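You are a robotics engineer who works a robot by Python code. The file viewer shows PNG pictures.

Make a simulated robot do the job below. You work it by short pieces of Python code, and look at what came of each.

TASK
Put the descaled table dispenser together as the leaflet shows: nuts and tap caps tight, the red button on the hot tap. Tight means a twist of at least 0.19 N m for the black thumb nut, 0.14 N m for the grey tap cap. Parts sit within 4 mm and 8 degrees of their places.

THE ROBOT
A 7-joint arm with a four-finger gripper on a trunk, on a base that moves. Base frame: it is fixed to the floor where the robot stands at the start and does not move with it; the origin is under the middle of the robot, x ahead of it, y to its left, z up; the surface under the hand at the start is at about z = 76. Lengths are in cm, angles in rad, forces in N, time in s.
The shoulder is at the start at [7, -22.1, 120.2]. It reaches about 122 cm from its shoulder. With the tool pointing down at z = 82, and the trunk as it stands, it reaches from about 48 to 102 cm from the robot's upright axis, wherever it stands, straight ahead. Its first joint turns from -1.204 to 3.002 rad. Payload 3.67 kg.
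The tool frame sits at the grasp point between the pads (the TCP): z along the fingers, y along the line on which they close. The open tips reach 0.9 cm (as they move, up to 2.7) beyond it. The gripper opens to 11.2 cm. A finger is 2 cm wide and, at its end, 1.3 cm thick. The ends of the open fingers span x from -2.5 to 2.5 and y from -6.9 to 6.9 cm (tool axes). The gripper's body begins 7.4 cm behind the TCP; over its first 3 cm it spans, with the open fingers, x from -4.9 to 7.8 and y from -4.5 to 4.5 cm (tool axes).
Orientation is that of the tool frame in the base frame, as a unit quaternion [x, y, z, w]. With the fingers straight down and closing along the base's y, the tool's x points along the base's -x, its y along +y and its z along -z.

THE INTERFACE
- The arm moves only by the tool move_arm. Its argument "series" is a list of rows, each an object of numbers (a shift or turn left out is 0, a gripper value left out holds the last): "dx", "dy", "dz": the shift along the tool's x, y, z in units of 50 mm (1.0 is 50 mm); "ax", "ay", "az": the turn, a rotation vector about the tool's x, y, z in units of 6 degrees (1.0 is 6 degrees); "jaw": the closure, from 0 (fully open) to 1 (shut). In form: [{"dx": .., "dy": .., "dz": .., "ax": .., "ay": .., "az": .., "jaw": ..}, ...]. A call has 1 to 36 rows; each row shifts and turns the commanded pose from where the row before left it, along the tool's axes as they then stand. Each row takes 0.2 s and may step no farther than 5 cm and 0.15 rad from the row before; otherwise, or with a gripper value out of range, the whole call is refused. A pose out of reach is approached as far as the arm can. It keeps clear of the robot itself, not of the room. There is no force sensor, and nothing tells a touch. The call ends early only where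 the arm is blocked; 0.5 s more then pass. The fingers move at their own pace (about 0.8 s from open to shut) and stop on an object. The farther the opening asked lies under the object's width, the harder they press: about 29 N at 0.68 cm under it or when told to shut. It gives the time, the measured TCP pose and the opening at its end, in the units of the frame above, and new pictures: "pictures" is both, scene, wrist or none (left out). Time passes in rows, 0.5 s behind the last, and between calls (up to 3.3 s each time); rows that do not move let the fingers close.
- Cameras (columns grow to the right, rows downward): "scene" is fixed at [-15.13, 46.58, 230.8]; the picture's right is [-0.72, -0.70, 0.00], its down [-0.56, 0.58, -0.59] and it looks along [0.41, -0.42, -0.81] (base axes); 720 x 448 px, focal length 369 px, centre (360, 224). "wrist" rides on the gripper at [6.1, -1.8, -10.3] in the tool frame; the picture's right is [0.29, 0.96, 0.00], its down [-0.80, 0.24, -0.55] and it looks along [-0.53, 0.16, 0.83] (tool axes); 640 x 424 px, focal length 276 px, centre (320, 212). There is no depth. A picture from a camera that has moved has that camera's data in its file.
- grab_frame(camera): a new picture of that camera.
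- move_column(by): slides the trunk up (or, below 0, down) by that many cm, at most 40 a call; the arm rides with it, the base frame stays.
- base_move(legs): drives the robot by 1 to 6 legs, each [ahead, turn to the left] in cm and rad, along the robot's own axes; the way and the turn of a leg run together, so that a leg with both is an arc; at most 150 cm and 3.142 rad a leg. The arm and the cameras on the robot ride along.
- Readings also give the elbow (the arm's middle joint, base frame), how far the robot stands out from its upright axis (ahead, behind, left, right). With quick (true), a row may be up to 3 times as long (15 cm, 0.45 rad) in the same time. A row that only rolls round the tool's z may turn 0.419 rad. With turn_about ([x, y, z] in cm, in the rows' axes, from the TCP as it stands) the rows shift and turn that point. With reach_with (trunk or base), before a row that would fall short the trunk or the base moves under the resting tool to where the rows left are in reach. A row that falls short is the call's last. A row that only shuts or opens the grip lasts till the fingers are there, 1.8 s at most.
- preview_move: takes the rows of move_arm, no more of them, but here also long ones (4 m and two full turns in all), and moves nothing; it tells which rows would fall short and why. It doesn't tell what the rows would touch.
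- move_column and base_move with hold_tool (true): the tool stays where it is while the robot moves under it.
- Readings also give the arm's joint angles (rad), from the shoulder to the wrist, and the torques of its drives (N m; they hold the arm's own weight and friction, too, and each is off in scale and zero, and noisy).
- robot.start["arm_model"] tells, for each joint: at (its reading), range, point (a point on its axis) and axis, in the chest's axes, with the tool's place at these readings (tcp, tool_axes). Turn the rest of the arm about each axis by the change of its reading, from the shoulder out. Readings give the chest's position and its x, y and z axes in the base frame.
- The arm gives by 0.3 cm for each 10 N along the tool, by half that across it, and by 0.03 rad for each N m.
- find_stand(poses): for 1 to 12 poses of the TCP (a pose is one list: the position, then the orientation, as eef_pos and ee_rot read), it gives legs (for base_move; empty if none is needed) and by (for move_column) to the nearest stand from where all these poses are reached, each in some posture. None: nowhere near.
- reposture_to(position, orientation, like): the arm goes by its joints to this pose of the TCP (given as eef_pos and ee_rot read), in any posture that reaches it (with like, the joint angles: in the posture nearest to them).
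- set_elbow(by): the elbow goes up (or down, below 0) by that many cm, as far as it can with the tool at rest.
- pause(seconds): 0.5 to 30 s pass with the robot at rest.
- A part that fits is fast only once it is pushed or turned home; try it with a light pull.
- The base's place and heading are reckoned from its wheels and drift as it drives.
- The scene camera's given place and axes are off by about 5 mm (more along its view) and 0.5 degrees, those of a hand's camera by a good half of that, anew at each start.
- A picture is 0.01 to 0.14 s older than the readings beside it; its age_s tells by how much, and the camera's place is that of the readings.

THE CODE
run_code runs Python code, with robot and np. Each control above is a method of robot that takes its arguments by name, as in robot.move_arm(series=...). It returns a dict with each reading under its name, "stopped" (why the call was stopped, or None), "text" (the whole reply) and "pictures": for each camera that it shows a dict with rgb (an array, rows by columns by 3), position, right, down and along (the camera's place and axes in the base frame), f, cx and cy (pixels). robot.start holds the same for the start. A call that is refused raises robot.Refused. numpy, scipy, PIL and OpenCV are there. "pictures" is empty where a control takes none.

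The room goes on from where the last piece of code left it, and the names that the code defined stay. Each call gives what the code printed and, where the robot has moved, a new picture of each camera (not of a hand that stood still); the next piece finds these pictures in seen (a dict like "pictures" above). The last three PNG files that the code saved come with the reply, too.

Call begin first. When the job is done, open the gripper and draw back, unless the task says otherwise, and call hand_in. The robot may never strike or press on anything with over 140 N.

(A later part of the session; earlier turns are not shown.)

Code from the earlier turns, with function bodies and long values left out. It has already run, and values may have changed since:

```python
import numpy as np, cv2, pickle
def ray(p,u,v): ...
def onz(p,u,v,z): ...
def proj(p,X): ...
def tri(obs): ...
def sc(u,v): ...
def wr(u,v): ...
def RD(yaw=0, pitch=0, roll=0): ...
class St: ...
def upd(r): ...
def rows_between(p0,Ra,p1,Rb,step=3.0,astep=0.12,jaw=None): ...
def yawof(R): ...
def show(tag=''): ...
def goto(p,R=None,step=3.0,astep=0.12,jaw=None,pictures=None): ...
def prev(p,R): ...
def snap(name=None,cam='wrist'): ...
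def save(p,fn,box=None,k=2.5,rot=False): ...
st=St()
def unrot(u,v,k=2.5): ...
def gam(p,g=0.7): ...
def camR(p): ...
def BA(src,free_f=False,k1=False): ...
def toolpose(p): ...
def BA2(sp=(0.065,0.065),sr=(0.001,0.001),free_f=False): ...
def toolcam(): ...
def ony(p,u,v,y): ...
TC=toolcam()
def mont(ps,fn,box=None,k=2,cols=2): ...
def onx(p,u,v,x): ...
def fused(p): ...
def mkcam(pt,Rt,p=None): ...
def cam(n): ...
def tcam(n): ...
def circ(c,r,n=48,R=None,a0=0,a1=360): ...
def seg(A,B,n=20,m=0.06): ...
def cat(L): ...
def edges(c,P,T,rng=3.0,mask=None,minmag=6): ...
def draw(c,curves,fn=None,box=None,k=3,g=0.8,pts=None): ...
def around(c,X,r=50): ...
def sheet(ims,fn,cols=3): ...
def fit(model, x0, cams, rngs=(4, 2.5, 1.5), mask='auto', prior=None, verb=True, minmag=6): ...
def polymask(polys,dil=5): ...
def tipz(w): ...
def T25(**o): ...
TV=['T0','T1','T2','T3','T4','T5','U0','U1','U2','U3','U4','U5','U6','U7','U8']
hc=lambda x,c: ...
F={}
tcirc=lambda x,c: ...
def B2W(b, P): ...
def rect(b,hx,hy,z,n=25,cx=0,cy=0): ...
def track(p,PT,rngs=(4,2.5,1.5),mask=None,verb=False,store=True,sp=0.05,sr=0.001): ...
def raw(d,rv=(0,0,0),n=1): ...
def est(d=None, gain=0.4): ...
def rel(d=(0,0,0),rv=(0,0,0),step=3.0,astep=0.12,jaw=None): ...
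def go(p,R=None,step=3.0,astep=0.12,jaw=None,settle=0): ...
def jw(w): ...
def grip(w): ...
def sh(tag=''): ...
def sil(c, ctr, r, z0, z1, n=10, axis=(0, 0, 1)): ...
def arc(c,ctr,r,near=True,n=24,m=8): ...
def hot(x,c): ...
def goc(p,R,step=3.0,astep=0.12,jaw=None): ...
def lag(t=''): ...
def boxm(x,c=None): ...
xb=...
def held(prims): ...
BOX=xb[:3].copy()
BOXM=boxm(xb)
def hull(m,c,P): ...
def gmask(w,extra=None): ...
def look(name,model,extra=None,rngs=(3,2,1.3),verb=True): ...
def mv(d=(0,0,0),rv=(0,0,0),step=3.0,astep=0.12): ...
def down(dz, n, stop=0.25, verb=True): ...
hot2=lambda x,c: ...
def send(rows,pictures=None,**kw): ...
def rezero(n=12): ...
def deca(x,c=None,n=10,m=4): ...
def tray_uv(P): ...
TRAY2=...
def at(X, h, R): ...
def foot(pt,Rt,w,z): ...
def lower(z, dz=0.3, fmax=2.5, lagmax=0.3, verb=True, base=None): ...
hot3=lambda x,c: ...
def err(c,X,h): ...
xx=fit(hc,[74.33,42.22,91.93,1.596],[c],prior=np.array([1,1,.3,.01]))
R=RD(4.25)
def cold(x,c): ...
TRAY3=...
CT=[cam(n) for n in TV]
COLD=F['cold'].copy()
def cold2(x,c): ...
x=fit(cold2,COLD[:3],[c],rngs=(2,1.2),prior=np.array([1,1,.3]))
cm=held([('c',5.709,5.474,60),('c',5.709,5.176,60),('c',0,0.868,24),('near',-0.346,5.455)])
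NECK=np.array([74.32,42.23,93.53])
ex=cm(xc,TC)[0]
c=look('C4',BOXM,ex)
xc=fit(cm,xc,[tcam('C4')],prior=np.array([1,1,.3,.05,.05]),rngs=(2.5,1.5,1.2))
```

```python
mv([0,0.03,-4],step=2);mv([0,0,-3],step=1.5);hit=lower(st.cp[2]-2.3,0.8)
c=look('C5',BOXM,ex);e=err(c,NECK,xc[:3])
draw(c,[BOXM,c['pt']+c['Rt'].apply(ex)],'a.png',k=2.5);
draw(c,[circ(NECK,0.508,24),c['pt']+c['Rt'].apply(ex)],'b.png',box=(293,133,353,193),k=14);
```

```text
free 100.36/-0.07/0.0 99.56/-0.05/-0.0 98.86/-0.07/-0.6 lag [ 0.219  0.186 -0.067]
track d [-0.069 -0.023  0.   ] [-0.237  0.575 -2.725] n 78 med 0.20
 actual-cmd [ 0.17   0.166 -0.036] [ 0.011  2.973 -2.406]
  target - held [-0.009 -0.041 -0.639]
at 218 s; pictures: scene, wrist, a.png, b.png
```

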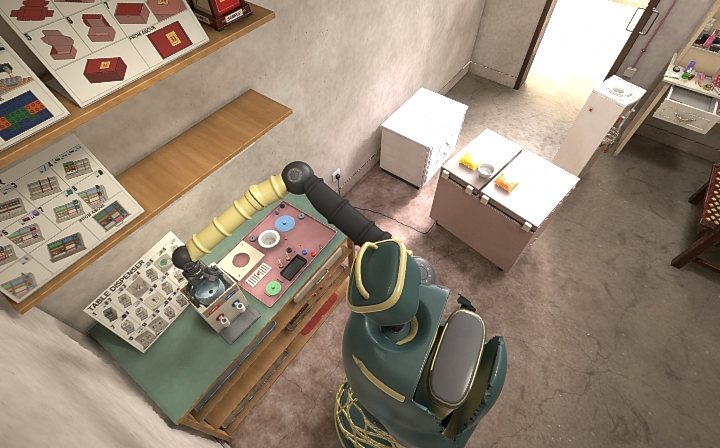

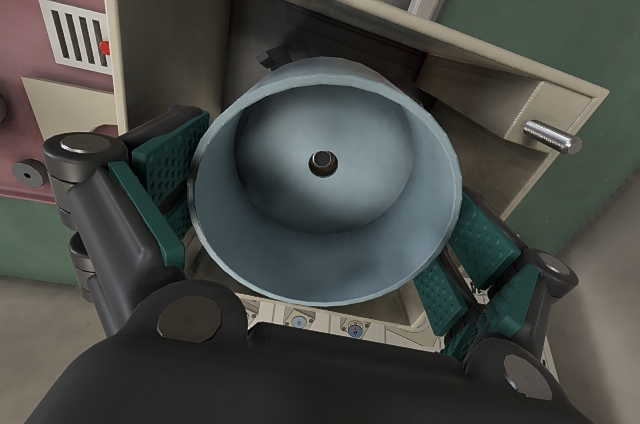

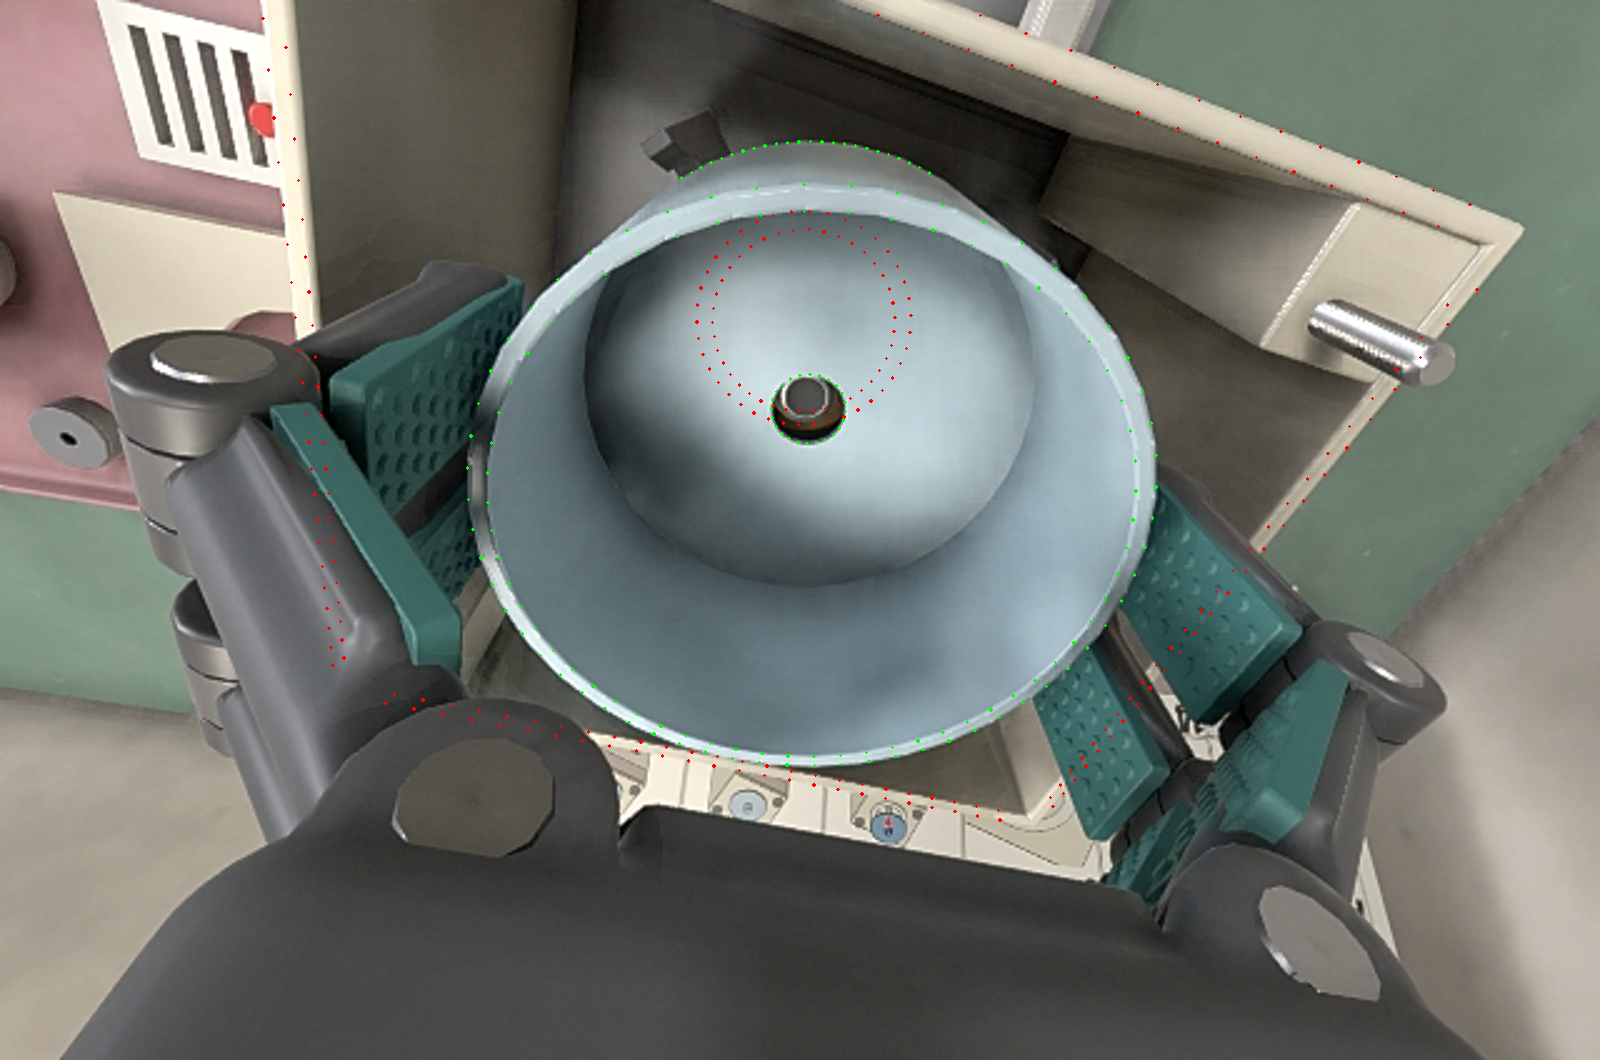

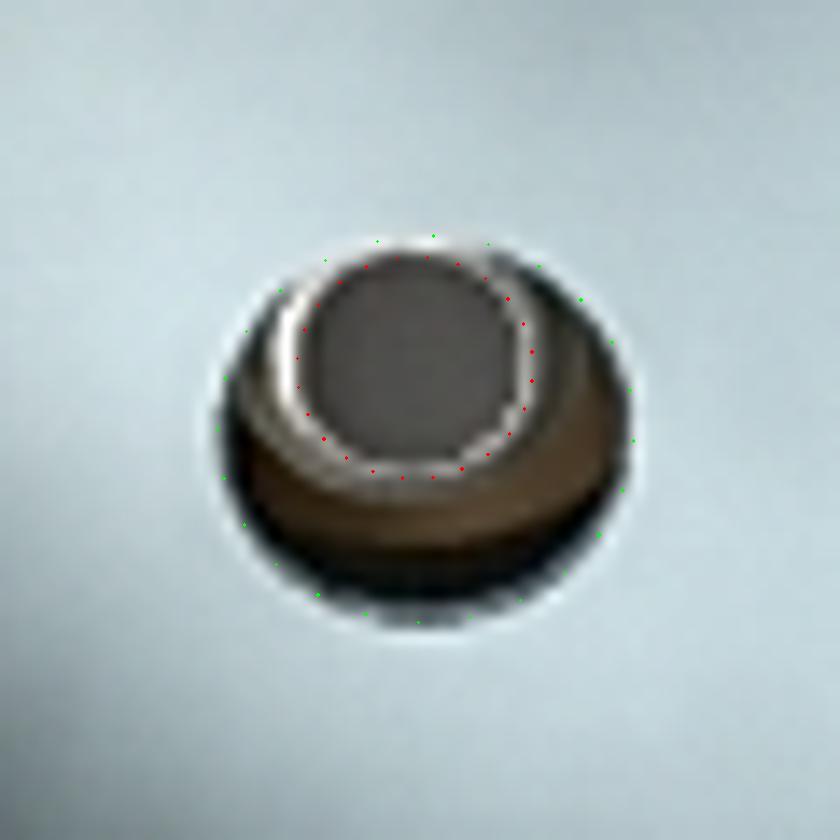

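```python
mv([-0.03,-0.05,0])
hit=lower(97.3,0.2)
if not hit: hit=lower(96.5,0.12,base=st.base)
c=look('C6',BOXM,ex);xc2=fit(cm,xc,[tcam('C6')],prior=np.array([1,1,.3,.05,.05]),rngs=(2.5,1.5,1.2));print('hole top',c['pt']+c['Rt'].apply(xc2[:3]),st.Rt.apply([0,0,1]))
draw(c,[BOXM,c['pt']+c['Rt'].apply(ex)],'a.png',k=2.5);
```

```text
free 98.66/-0.13/0.0 98.46/-0.06/1.1 98.26/-0.10/0.2 98.06/-0.14/-0.4 97.86/0.01/0.4 97.66/-0.14/0.1 97.46/-0.10/0.8 97.30/-0.24/-0.7 lag [ 0.049  0.306 -0.24 ]
CONTACT 97.18/-0.13/1.1 97.06/-0.09/-0.2 96.94/0.02/1.7 96.82/-0.01/2.3 96.70/0.11/5.3 lag [0.009 0.136 0.11 ]
track d [ 0.053 -0.014  0.083] [ 0.012 -0.004 -1.961] n 54 med 0.35
 actual-cmd [0.082 0.116 0.204] [-0.24   0.583 -2.632]
fit [ 0.144 -0.035  4.654  0.001  0.   ] n 170 med 0.20 inl 0.95
hole top [74.22  42.165 92.25 ] [-0.001 -0.    -1.   ]
at 225 s; pictures: scene, wrist, a.png
```

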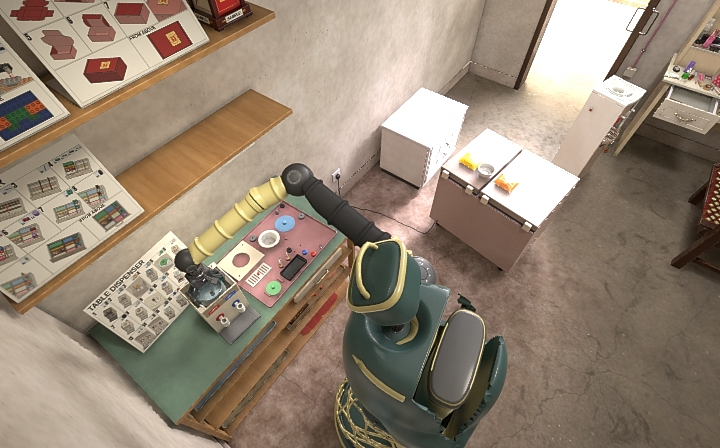

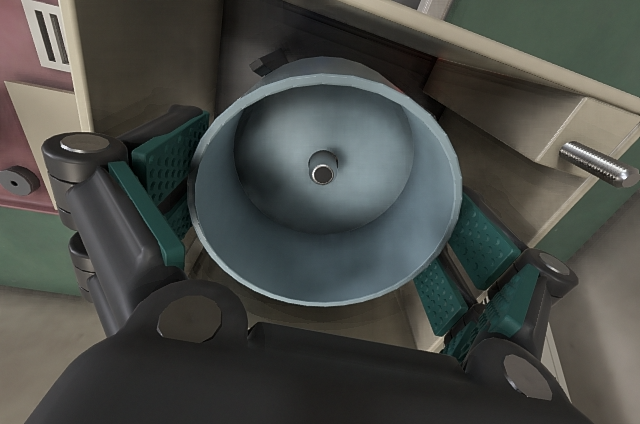

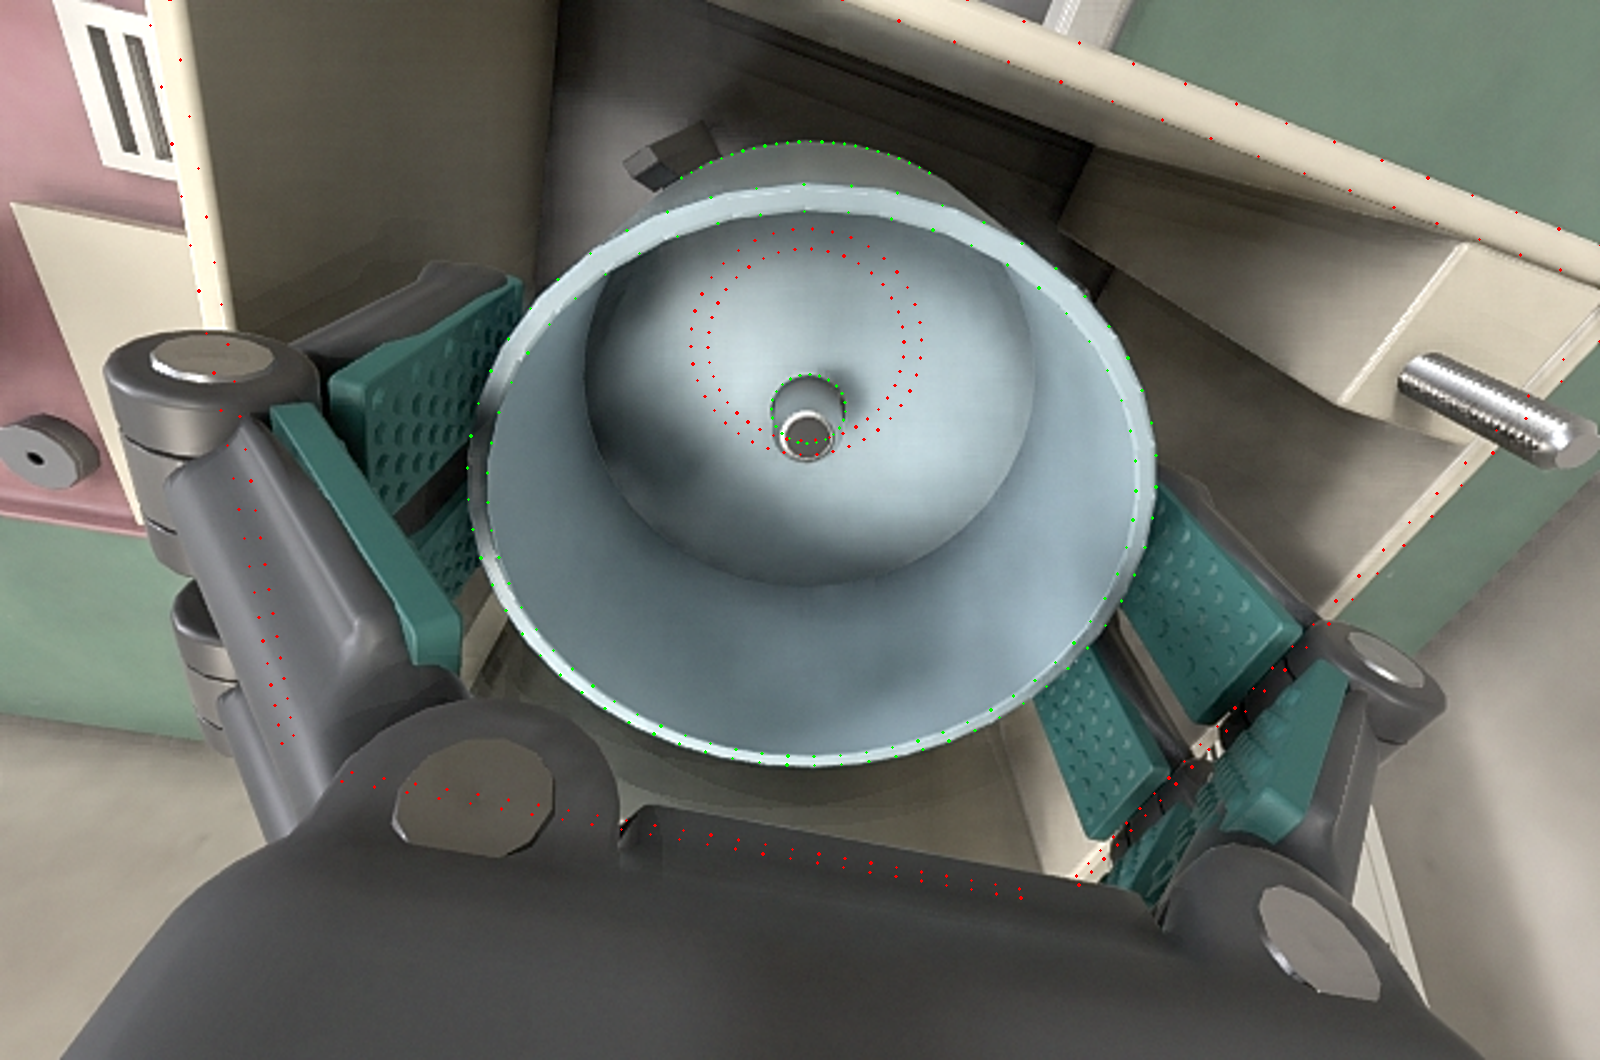

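```python
mv([0.03,0,0.27]);grip(11.2);mv([0,0,3],step=0.7);mv([0,0,2])
c=look('C7',BOXM);x=fit(cold2,[74.3,42.2,97.95],[c],rngs=(3,2,1.2),prior=np.array([1,1,.5]));F['coldin']=x
xn=fit(hc,[74.32,42.22,93.53,0.508],[c],rngs=(2,1.2),prior=np.array([1,1,.02,.01]))
draw(c,[cold2(x,c),hc(xn,0)],'a.png',k=2.5)
mv([0,0,6]);goc([70,18,107],R)
R2=RD(9,55)
print(prev([58,17,84],R2))
```

```text
track d [0.001 0.005 0.054] [-0.143  0.419 -0.349] n 129 med 0.36
 actual-cmd [-0.011  0.096 -0.013] [ 1.889  2.266 -0.685]
fit [74.246 42.178 97.939] n 147 med 0.18 inl 0.94
fit [74.287 42.169 93.53   0.481] n 64 med 0.08 inl 0.98
every row is in reach
at 231 s; pictures: scene, wrist, a.png
```

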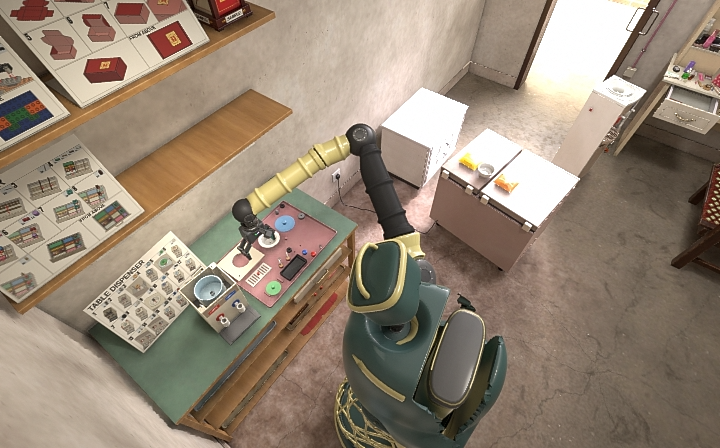

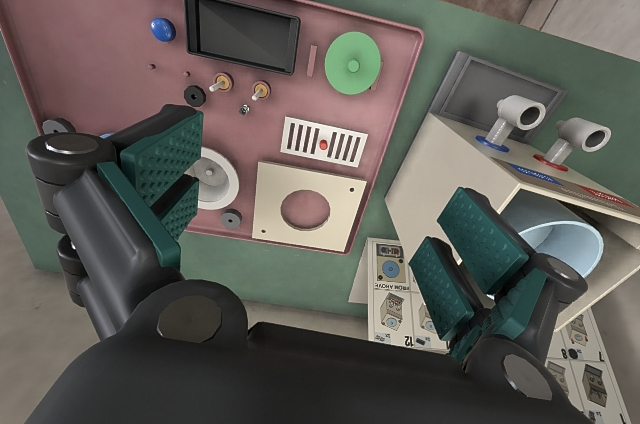

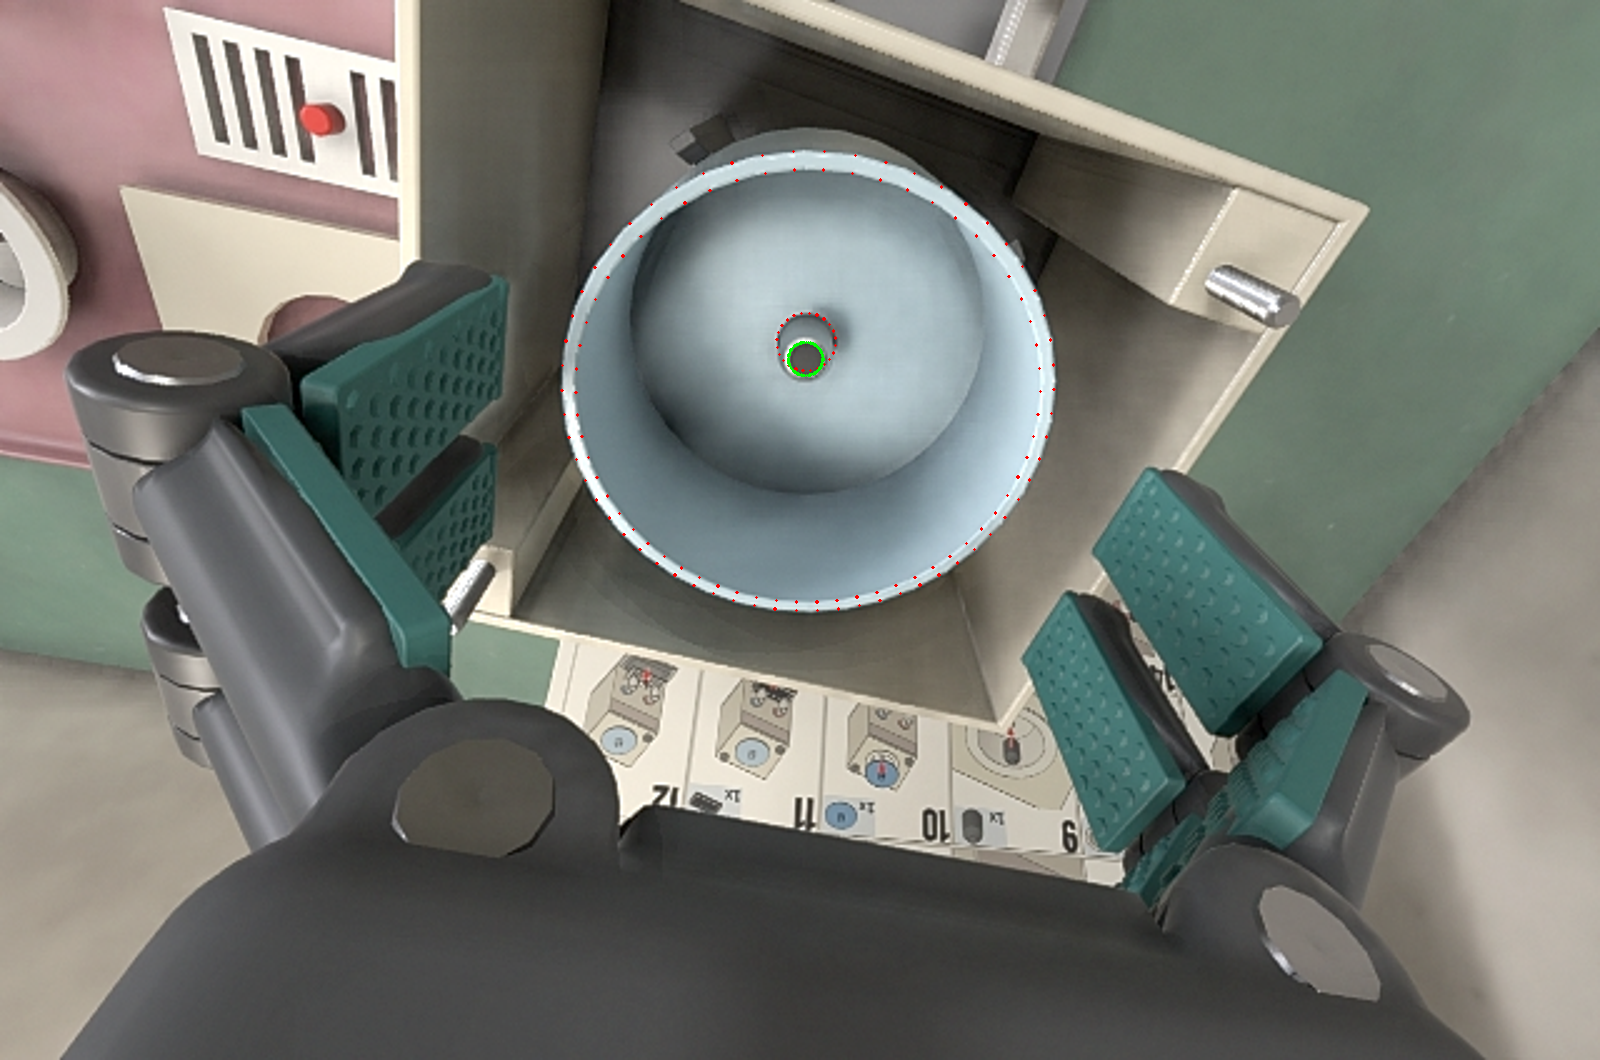

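```python
TRAY3=cat([hc(F[k],0) for k in('cuprim','cupin','lid')]+[tcirc(F['green'],0),rect(F['grid'][:3],*F['grid'][3:]),rect(F['plate'][:3],*F['plate'][3:])])
R=RD(9.5);goc([66,20,92],R);goc([66,20.7,86],R);c=look('G0',TRAY3)
def knob(x,c): # x,y,ztop,rtop,r,zbase
    return cat([circ(x[:3],x[3],24),sil(c,x,x[4],x[5],x[2]-0.2,6),arc(c,[x[0],x[1],x[5]],x[4],True,12)])
cs=[c]+[cam(n) for n in('T0','T1','T2','T3','U6','U1','U0')]
F['gknob']=x=fit(knob,[66,20.72,79.7,0.65,0.8,78.25],cs,rngs=(3,2,1.2))
F['green']=fit(tcirc,F['green'],cs,rngs=(2,1.2))
sheet([draw(c,[knob(x,c),tcirc(F['green'],0)],box=around(c,[66,20.7,78.5],65),k=4) for c in cs[:6]],'a.png')
```

```text
track d [-0.001  0.032  0.076] [0.496 2.396 1.343] n 154 med 0.13
 actual-cmd [ 0.016  0.261 -0.091] [-0.145  3.401 -3.63 ]
fit [65.999 20.74  79.795  0.606  0.755 78.237] n 332 med 0.19 inl 0.93
fit [65.996 20.728 78.211  3.493  0.003  0.003] n 396 med 0.08 inl 0.99
at 234 s; pictures: scene, wrist, a.png
```

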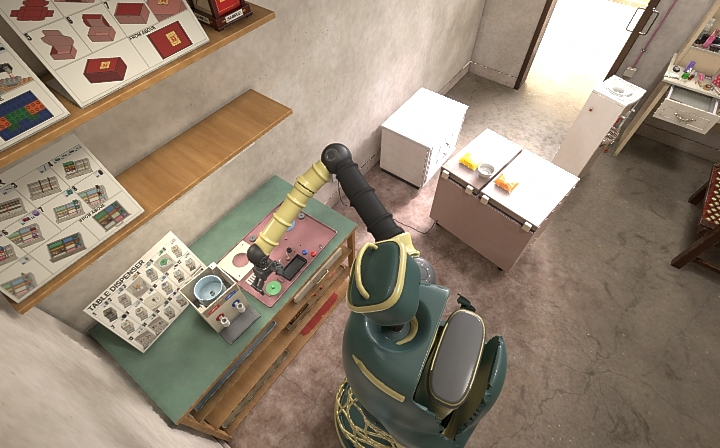

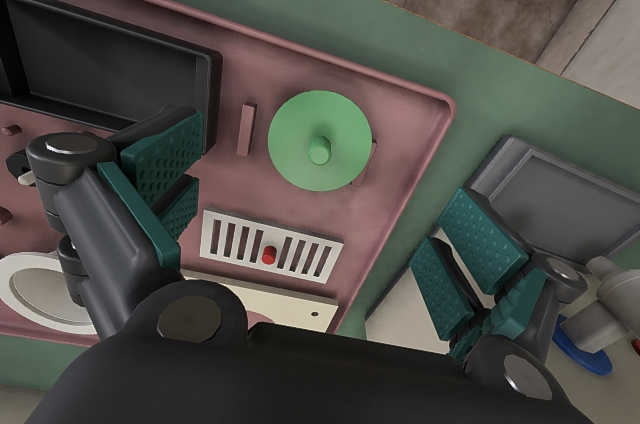

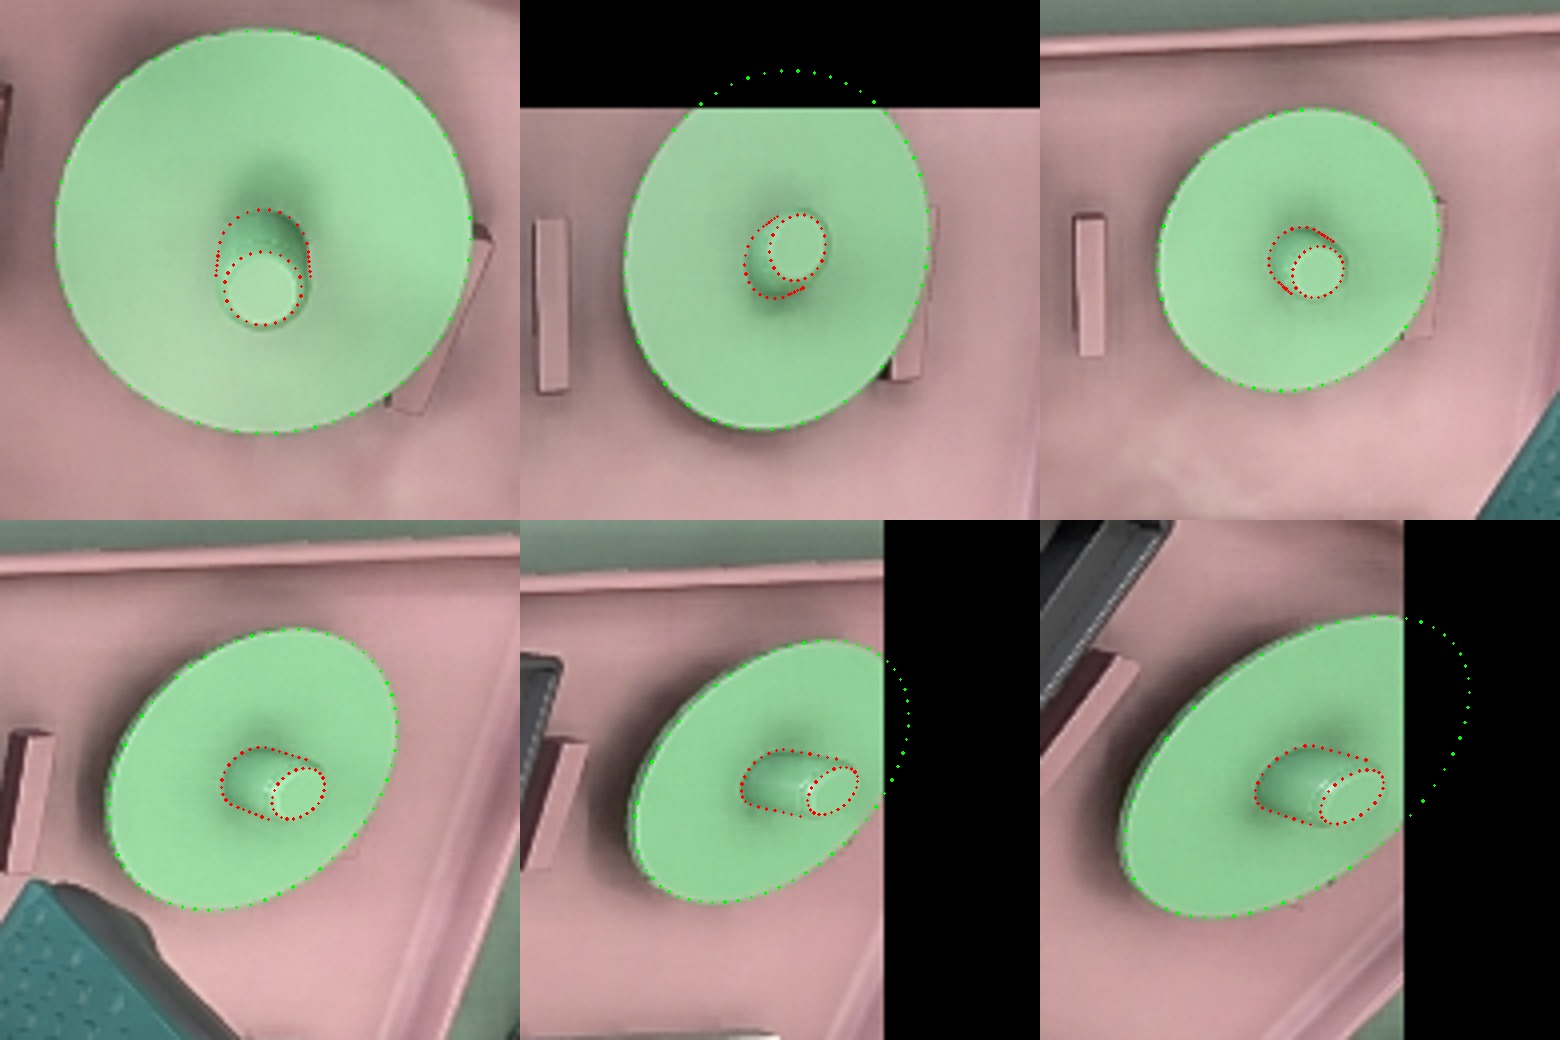

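```python
def align(model,x0,h,static,name='tmp',extra=None,tol=0.04,n=3,pz=0.05,rngs=(3,2,1.2),hz=False):
    # shift the hand level until the tool point h lies over the fitted target
    x0=np.array(x0,float)
    for i in range(n+1):
        c=look(name,static,extra,verb=False)
        x=fit(model,x0,[c],rngs=rngs,mask=gmask(c['w'],extra),prior=np.array([1,1,pz]),verb=False) if model else x0
        e=np.array(x[:3])-(c['pt']+c['Rt'].apply(h));print('  target',x,'target-held',e,'tilt',c['Rt'].apply([0,0,1])[:2])
        if np.abs(e[:2]).max()<tol or i==n: break
        mv([e[0]*0.9,e[1]*0.9,0])
    return c,x,e
disc=lambda r: (lambda x,c: circ(x[:3],r,60))
grip(2.8);goc([66.0,20.5,83],R)
c,x,e=align(disc(3.493),F['green'][:3],[0.12,0,4.7],TRAY3,'G1')
hit=lower(81.05,0.4)
c,x,e=align(disc(3.493),F['green'][:3],[0.12,0,2.7],TRAY3,'G2',tol=0.06,n=1)
print(grip(1.7),grip(0.5));snap('G3');mv([0,0,2.5],step=1);snap('G4')
gm=held([('c',0,3.493,80)])
xg=fit(gm,[0.12,0,2.75,0,0],[tcam('G4')],mask=gmask(st.w),prior=np.array([1,1,.3,.05,.05]))
draw(tcam('G4'),[gm(xg,TC)],'a.png',box=(200,70,450,300),k=5);
```

```text
target [66.005 20.739 78.143] target-held [ 0.231 -0.007  0.009] tilt [-0.002  0.002]
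  target [65.992 20.727 78.186] target-held [ 0.038  0.015 -0.098] tilt [-0.001  0.002]
free 82.60/-0.07/0.0 82.20/-0.04/0.1 81.80/-0.05/-0.7 81.40/0.01/-0.5 81.05/-0.08/-1.1 lag [-0.098  0.096 -0.08 ]
  target [65.995 20.717 78.183] target-held [-0.031  0.014 -0.105] tilt [-0.001 -0.   ]
1.72 0.97
fit [ 0.03  -0.028  2.889 -0.006 -0.018] n 36 med 0.09 inl 0.97
at 242 s; pictures: scene, wrist, a.png
```

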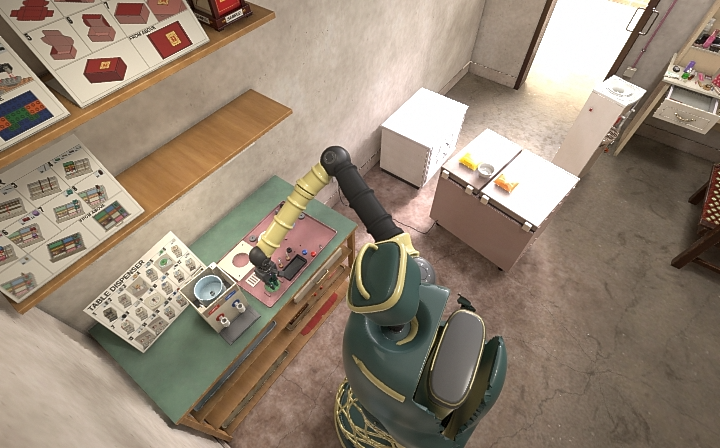

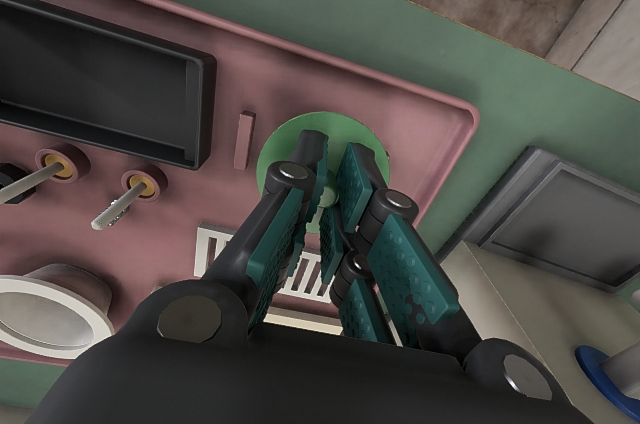

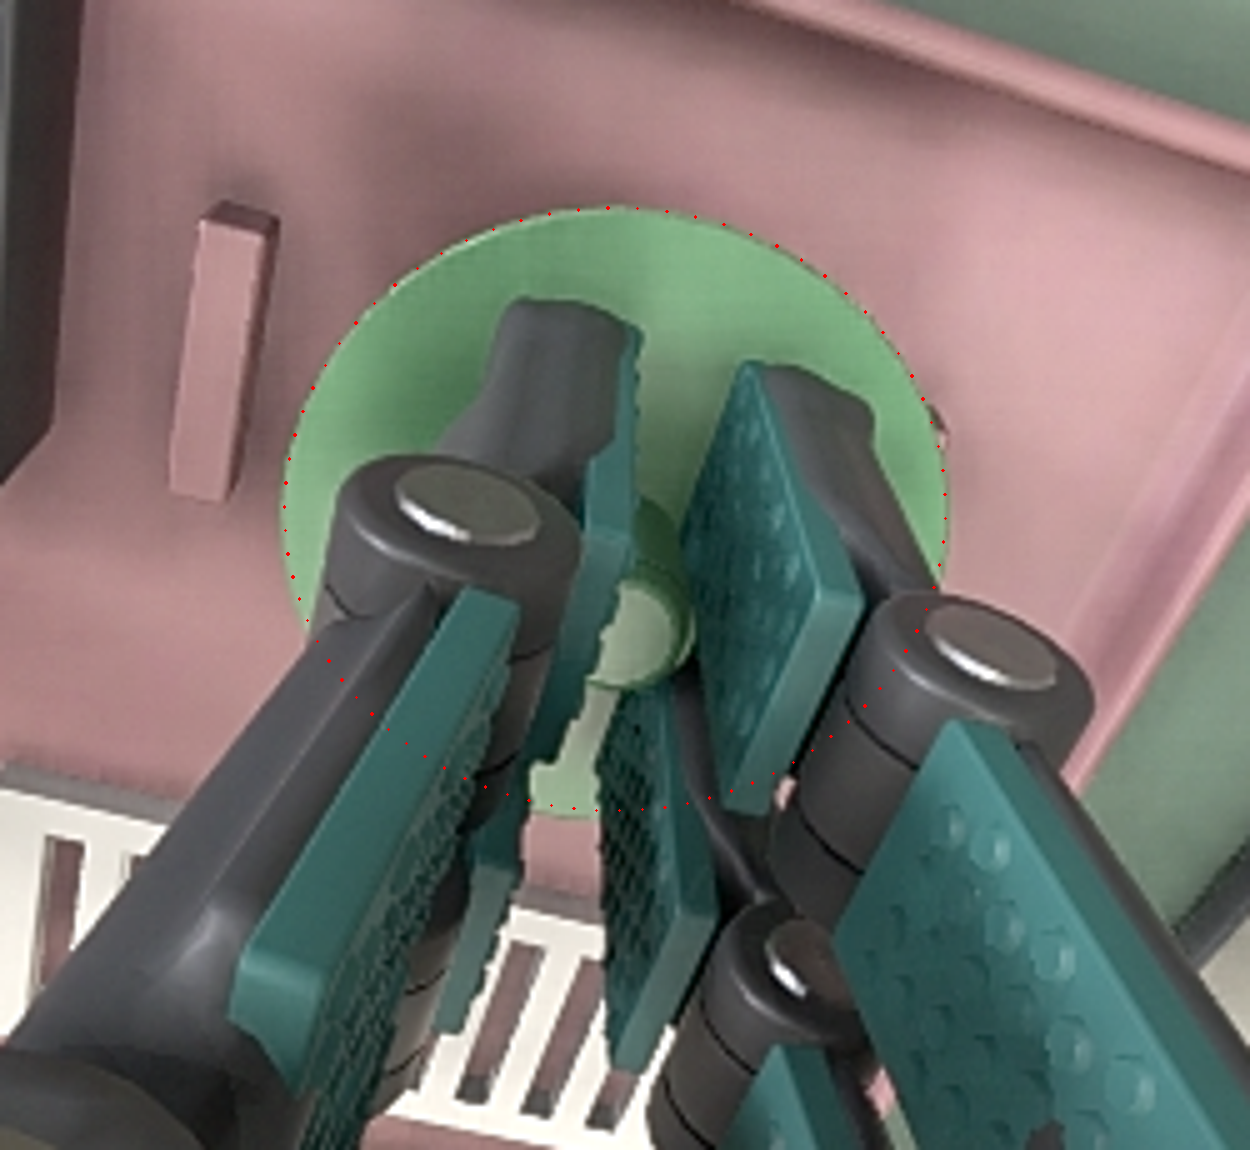

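```python
hg=np.array([0.06,-0.02,2.8]);ex=gm(xg,TC)[0]
mv([0,0,6]);R=RD(4.25);goc([68,20,108],R);NECK=np.array([74.287,42.169,93.53])
goc(at([NECK[0]-0.1,NECK[1]-0.13,108],hg,R),R)
def rimonly(x): return cat([circ(x[:3],5.474,80),circ(x[:3],5.176,80)])
BOX2=cat([rect(BOX,xb[3],xb[4],xb[5]),rect(BOX,xb[6],xb[7],xb[5]),rimonly(F['coldin'])])
c=look('G5',BOX2,ex);xn=fit(hc,[*NECK,0.49],[c],rngs=(2,1.2),prior=np.array([1,1,.02,.01]),mask=gmask(st.w))
mv([0,0,-8]);c,x,e=align(None,NECK,hg,BOX2,'G6',ex)
mv([0,0,-4.2],step=1.5);c,x,e=align(None,NECK,hg,BOX2,'G7',ex)
xg2=fit(gm,xg,[tcam('G7')],mask=gmask(st.w),prior=np.array([1,1,.3,.05,.05]))
draw(cam('G5'),[BOX2,hc(xn,0)],'a.png',k=2.5);draw(c,[BOX2,c['pt']+c['Rt'].apply(ex)],'b.png',k=2.5);
```

```text
track d [ 0.004 -0.008  0.056] [ 0.245  0.002 -2.311] n 218 med 0.14
 actual-cmd [-0.079  0.038  0.006] [ 3.552  1.294 -0.75 ]
fit [74.311 42.18  93.53   0.487] n 37 med 0.06 inl 0.97
  target [74.287 42.169 93.53 ] target-held [ 0.032  0.015 -6.336] tilt [-0.001  0.002]
  target [74.287 42.169 93.53 ] target-held [ 0.073 -0.031 -2.164] tilt [-0.003  0.005]
  target [74.287 42.169 93.53 ] target-held [ 0.126 -0.013 -2.229] tilt [-0.002  0.005]
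  target [74.287 42.169 93.53 ] target-held [-0.11   0.029 -2.236] tilt [-0.001  0.006]
  target [74.287 42.169 93.53 ] target-held [ 0.001  0.029 -2.212] tilt [-0.001  0.006]
fit [ 0.037 -0.01   2.719  0.027 -0.021] n 37 med 0.16 inl 0.95
at 251 s; pictures: scene, wrist, a.png, b.png
```

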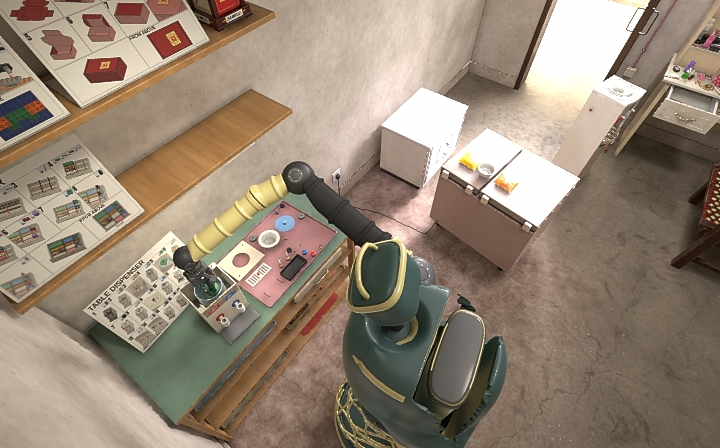

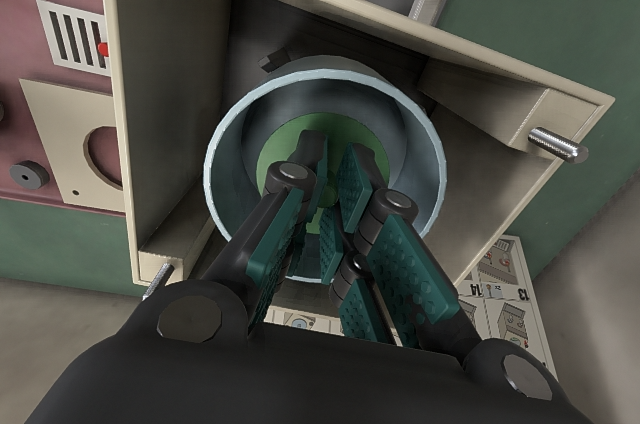

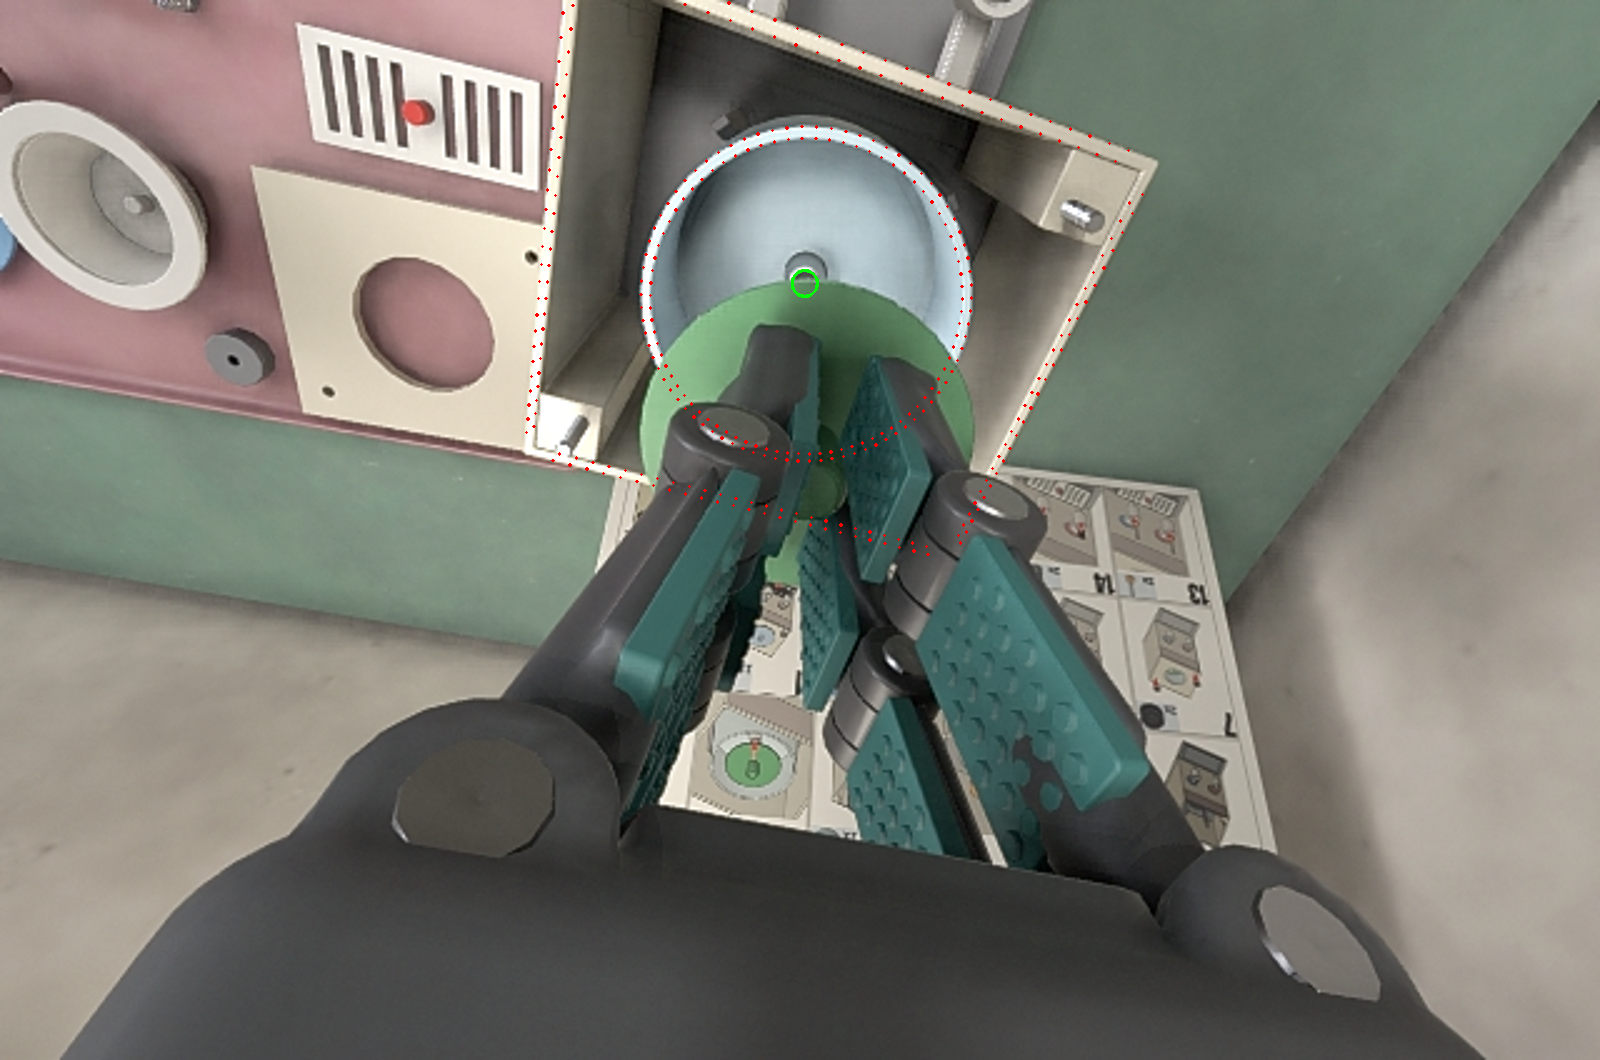

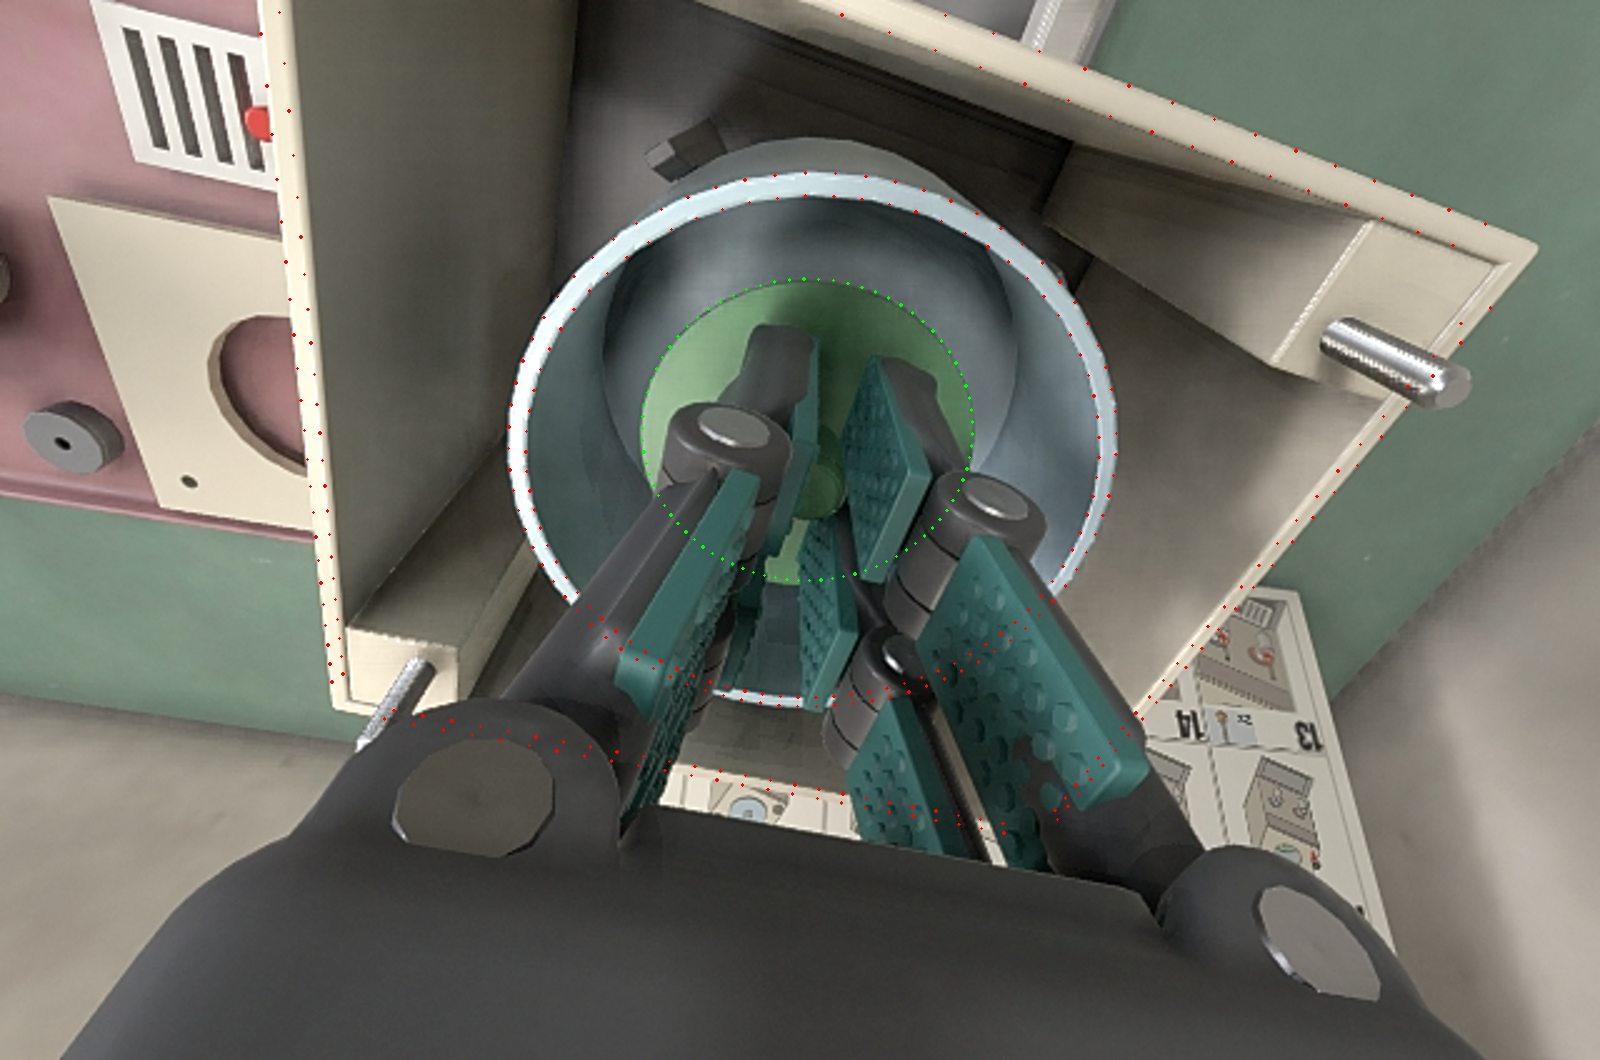

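```python
print(st.cp,st.pt)
hit=lower(96.3,0.15)
c=look('G8',BOX2,ex);xg2=fit(gm,xg,[tcam('G8')],mask=gmask(st.w),prior=np.array([1,1,.3,.05,.05]));print('disc top',c['pt']+c['Rt'].apply(hg))
draw(c,[BOX2,c['pt']+c['Rt'].apply(ex)],'b.png',k=2.5);
```

```text
[74.326 42.05  98.6  ] [74.348 42.149 98.542]
CONTACT 98.45/-0.10/0.0 98.30/-0.26/-0.0 98.15/-0.02/-0.1 98.00/-0.06/-0.3 97.85/-0.05/-0.1 97.70/-0.08/-0.7 97.55/0.02/-0.6 97.40/-0.12/-0.6 97.25/-0.02/-0.1 97.10/-0.24/-0.2 96.95/-0.07/-0.5 96.80/-0.06/-0.5 96.65/-0.27/-0.6 96.50/-0.01/1.6 96.35/0.13/4.3 lag [0.044 0.08  0.13 ]
track d [-0.018  0.012  0.049] [ 1.724  1.    -1.557] n 178 med 0.29
 actual-cmd [-0.035  0.12   0.203] [5.309 0.739 0.109]
fit [ 0.02  -0.005  2.773  0.021 -0.01 ] n 37 med 0.09 inl 0.97
disc top [74.231 42.161 93.753]
at 259 s; pictures: scene, wrist, b.png
```

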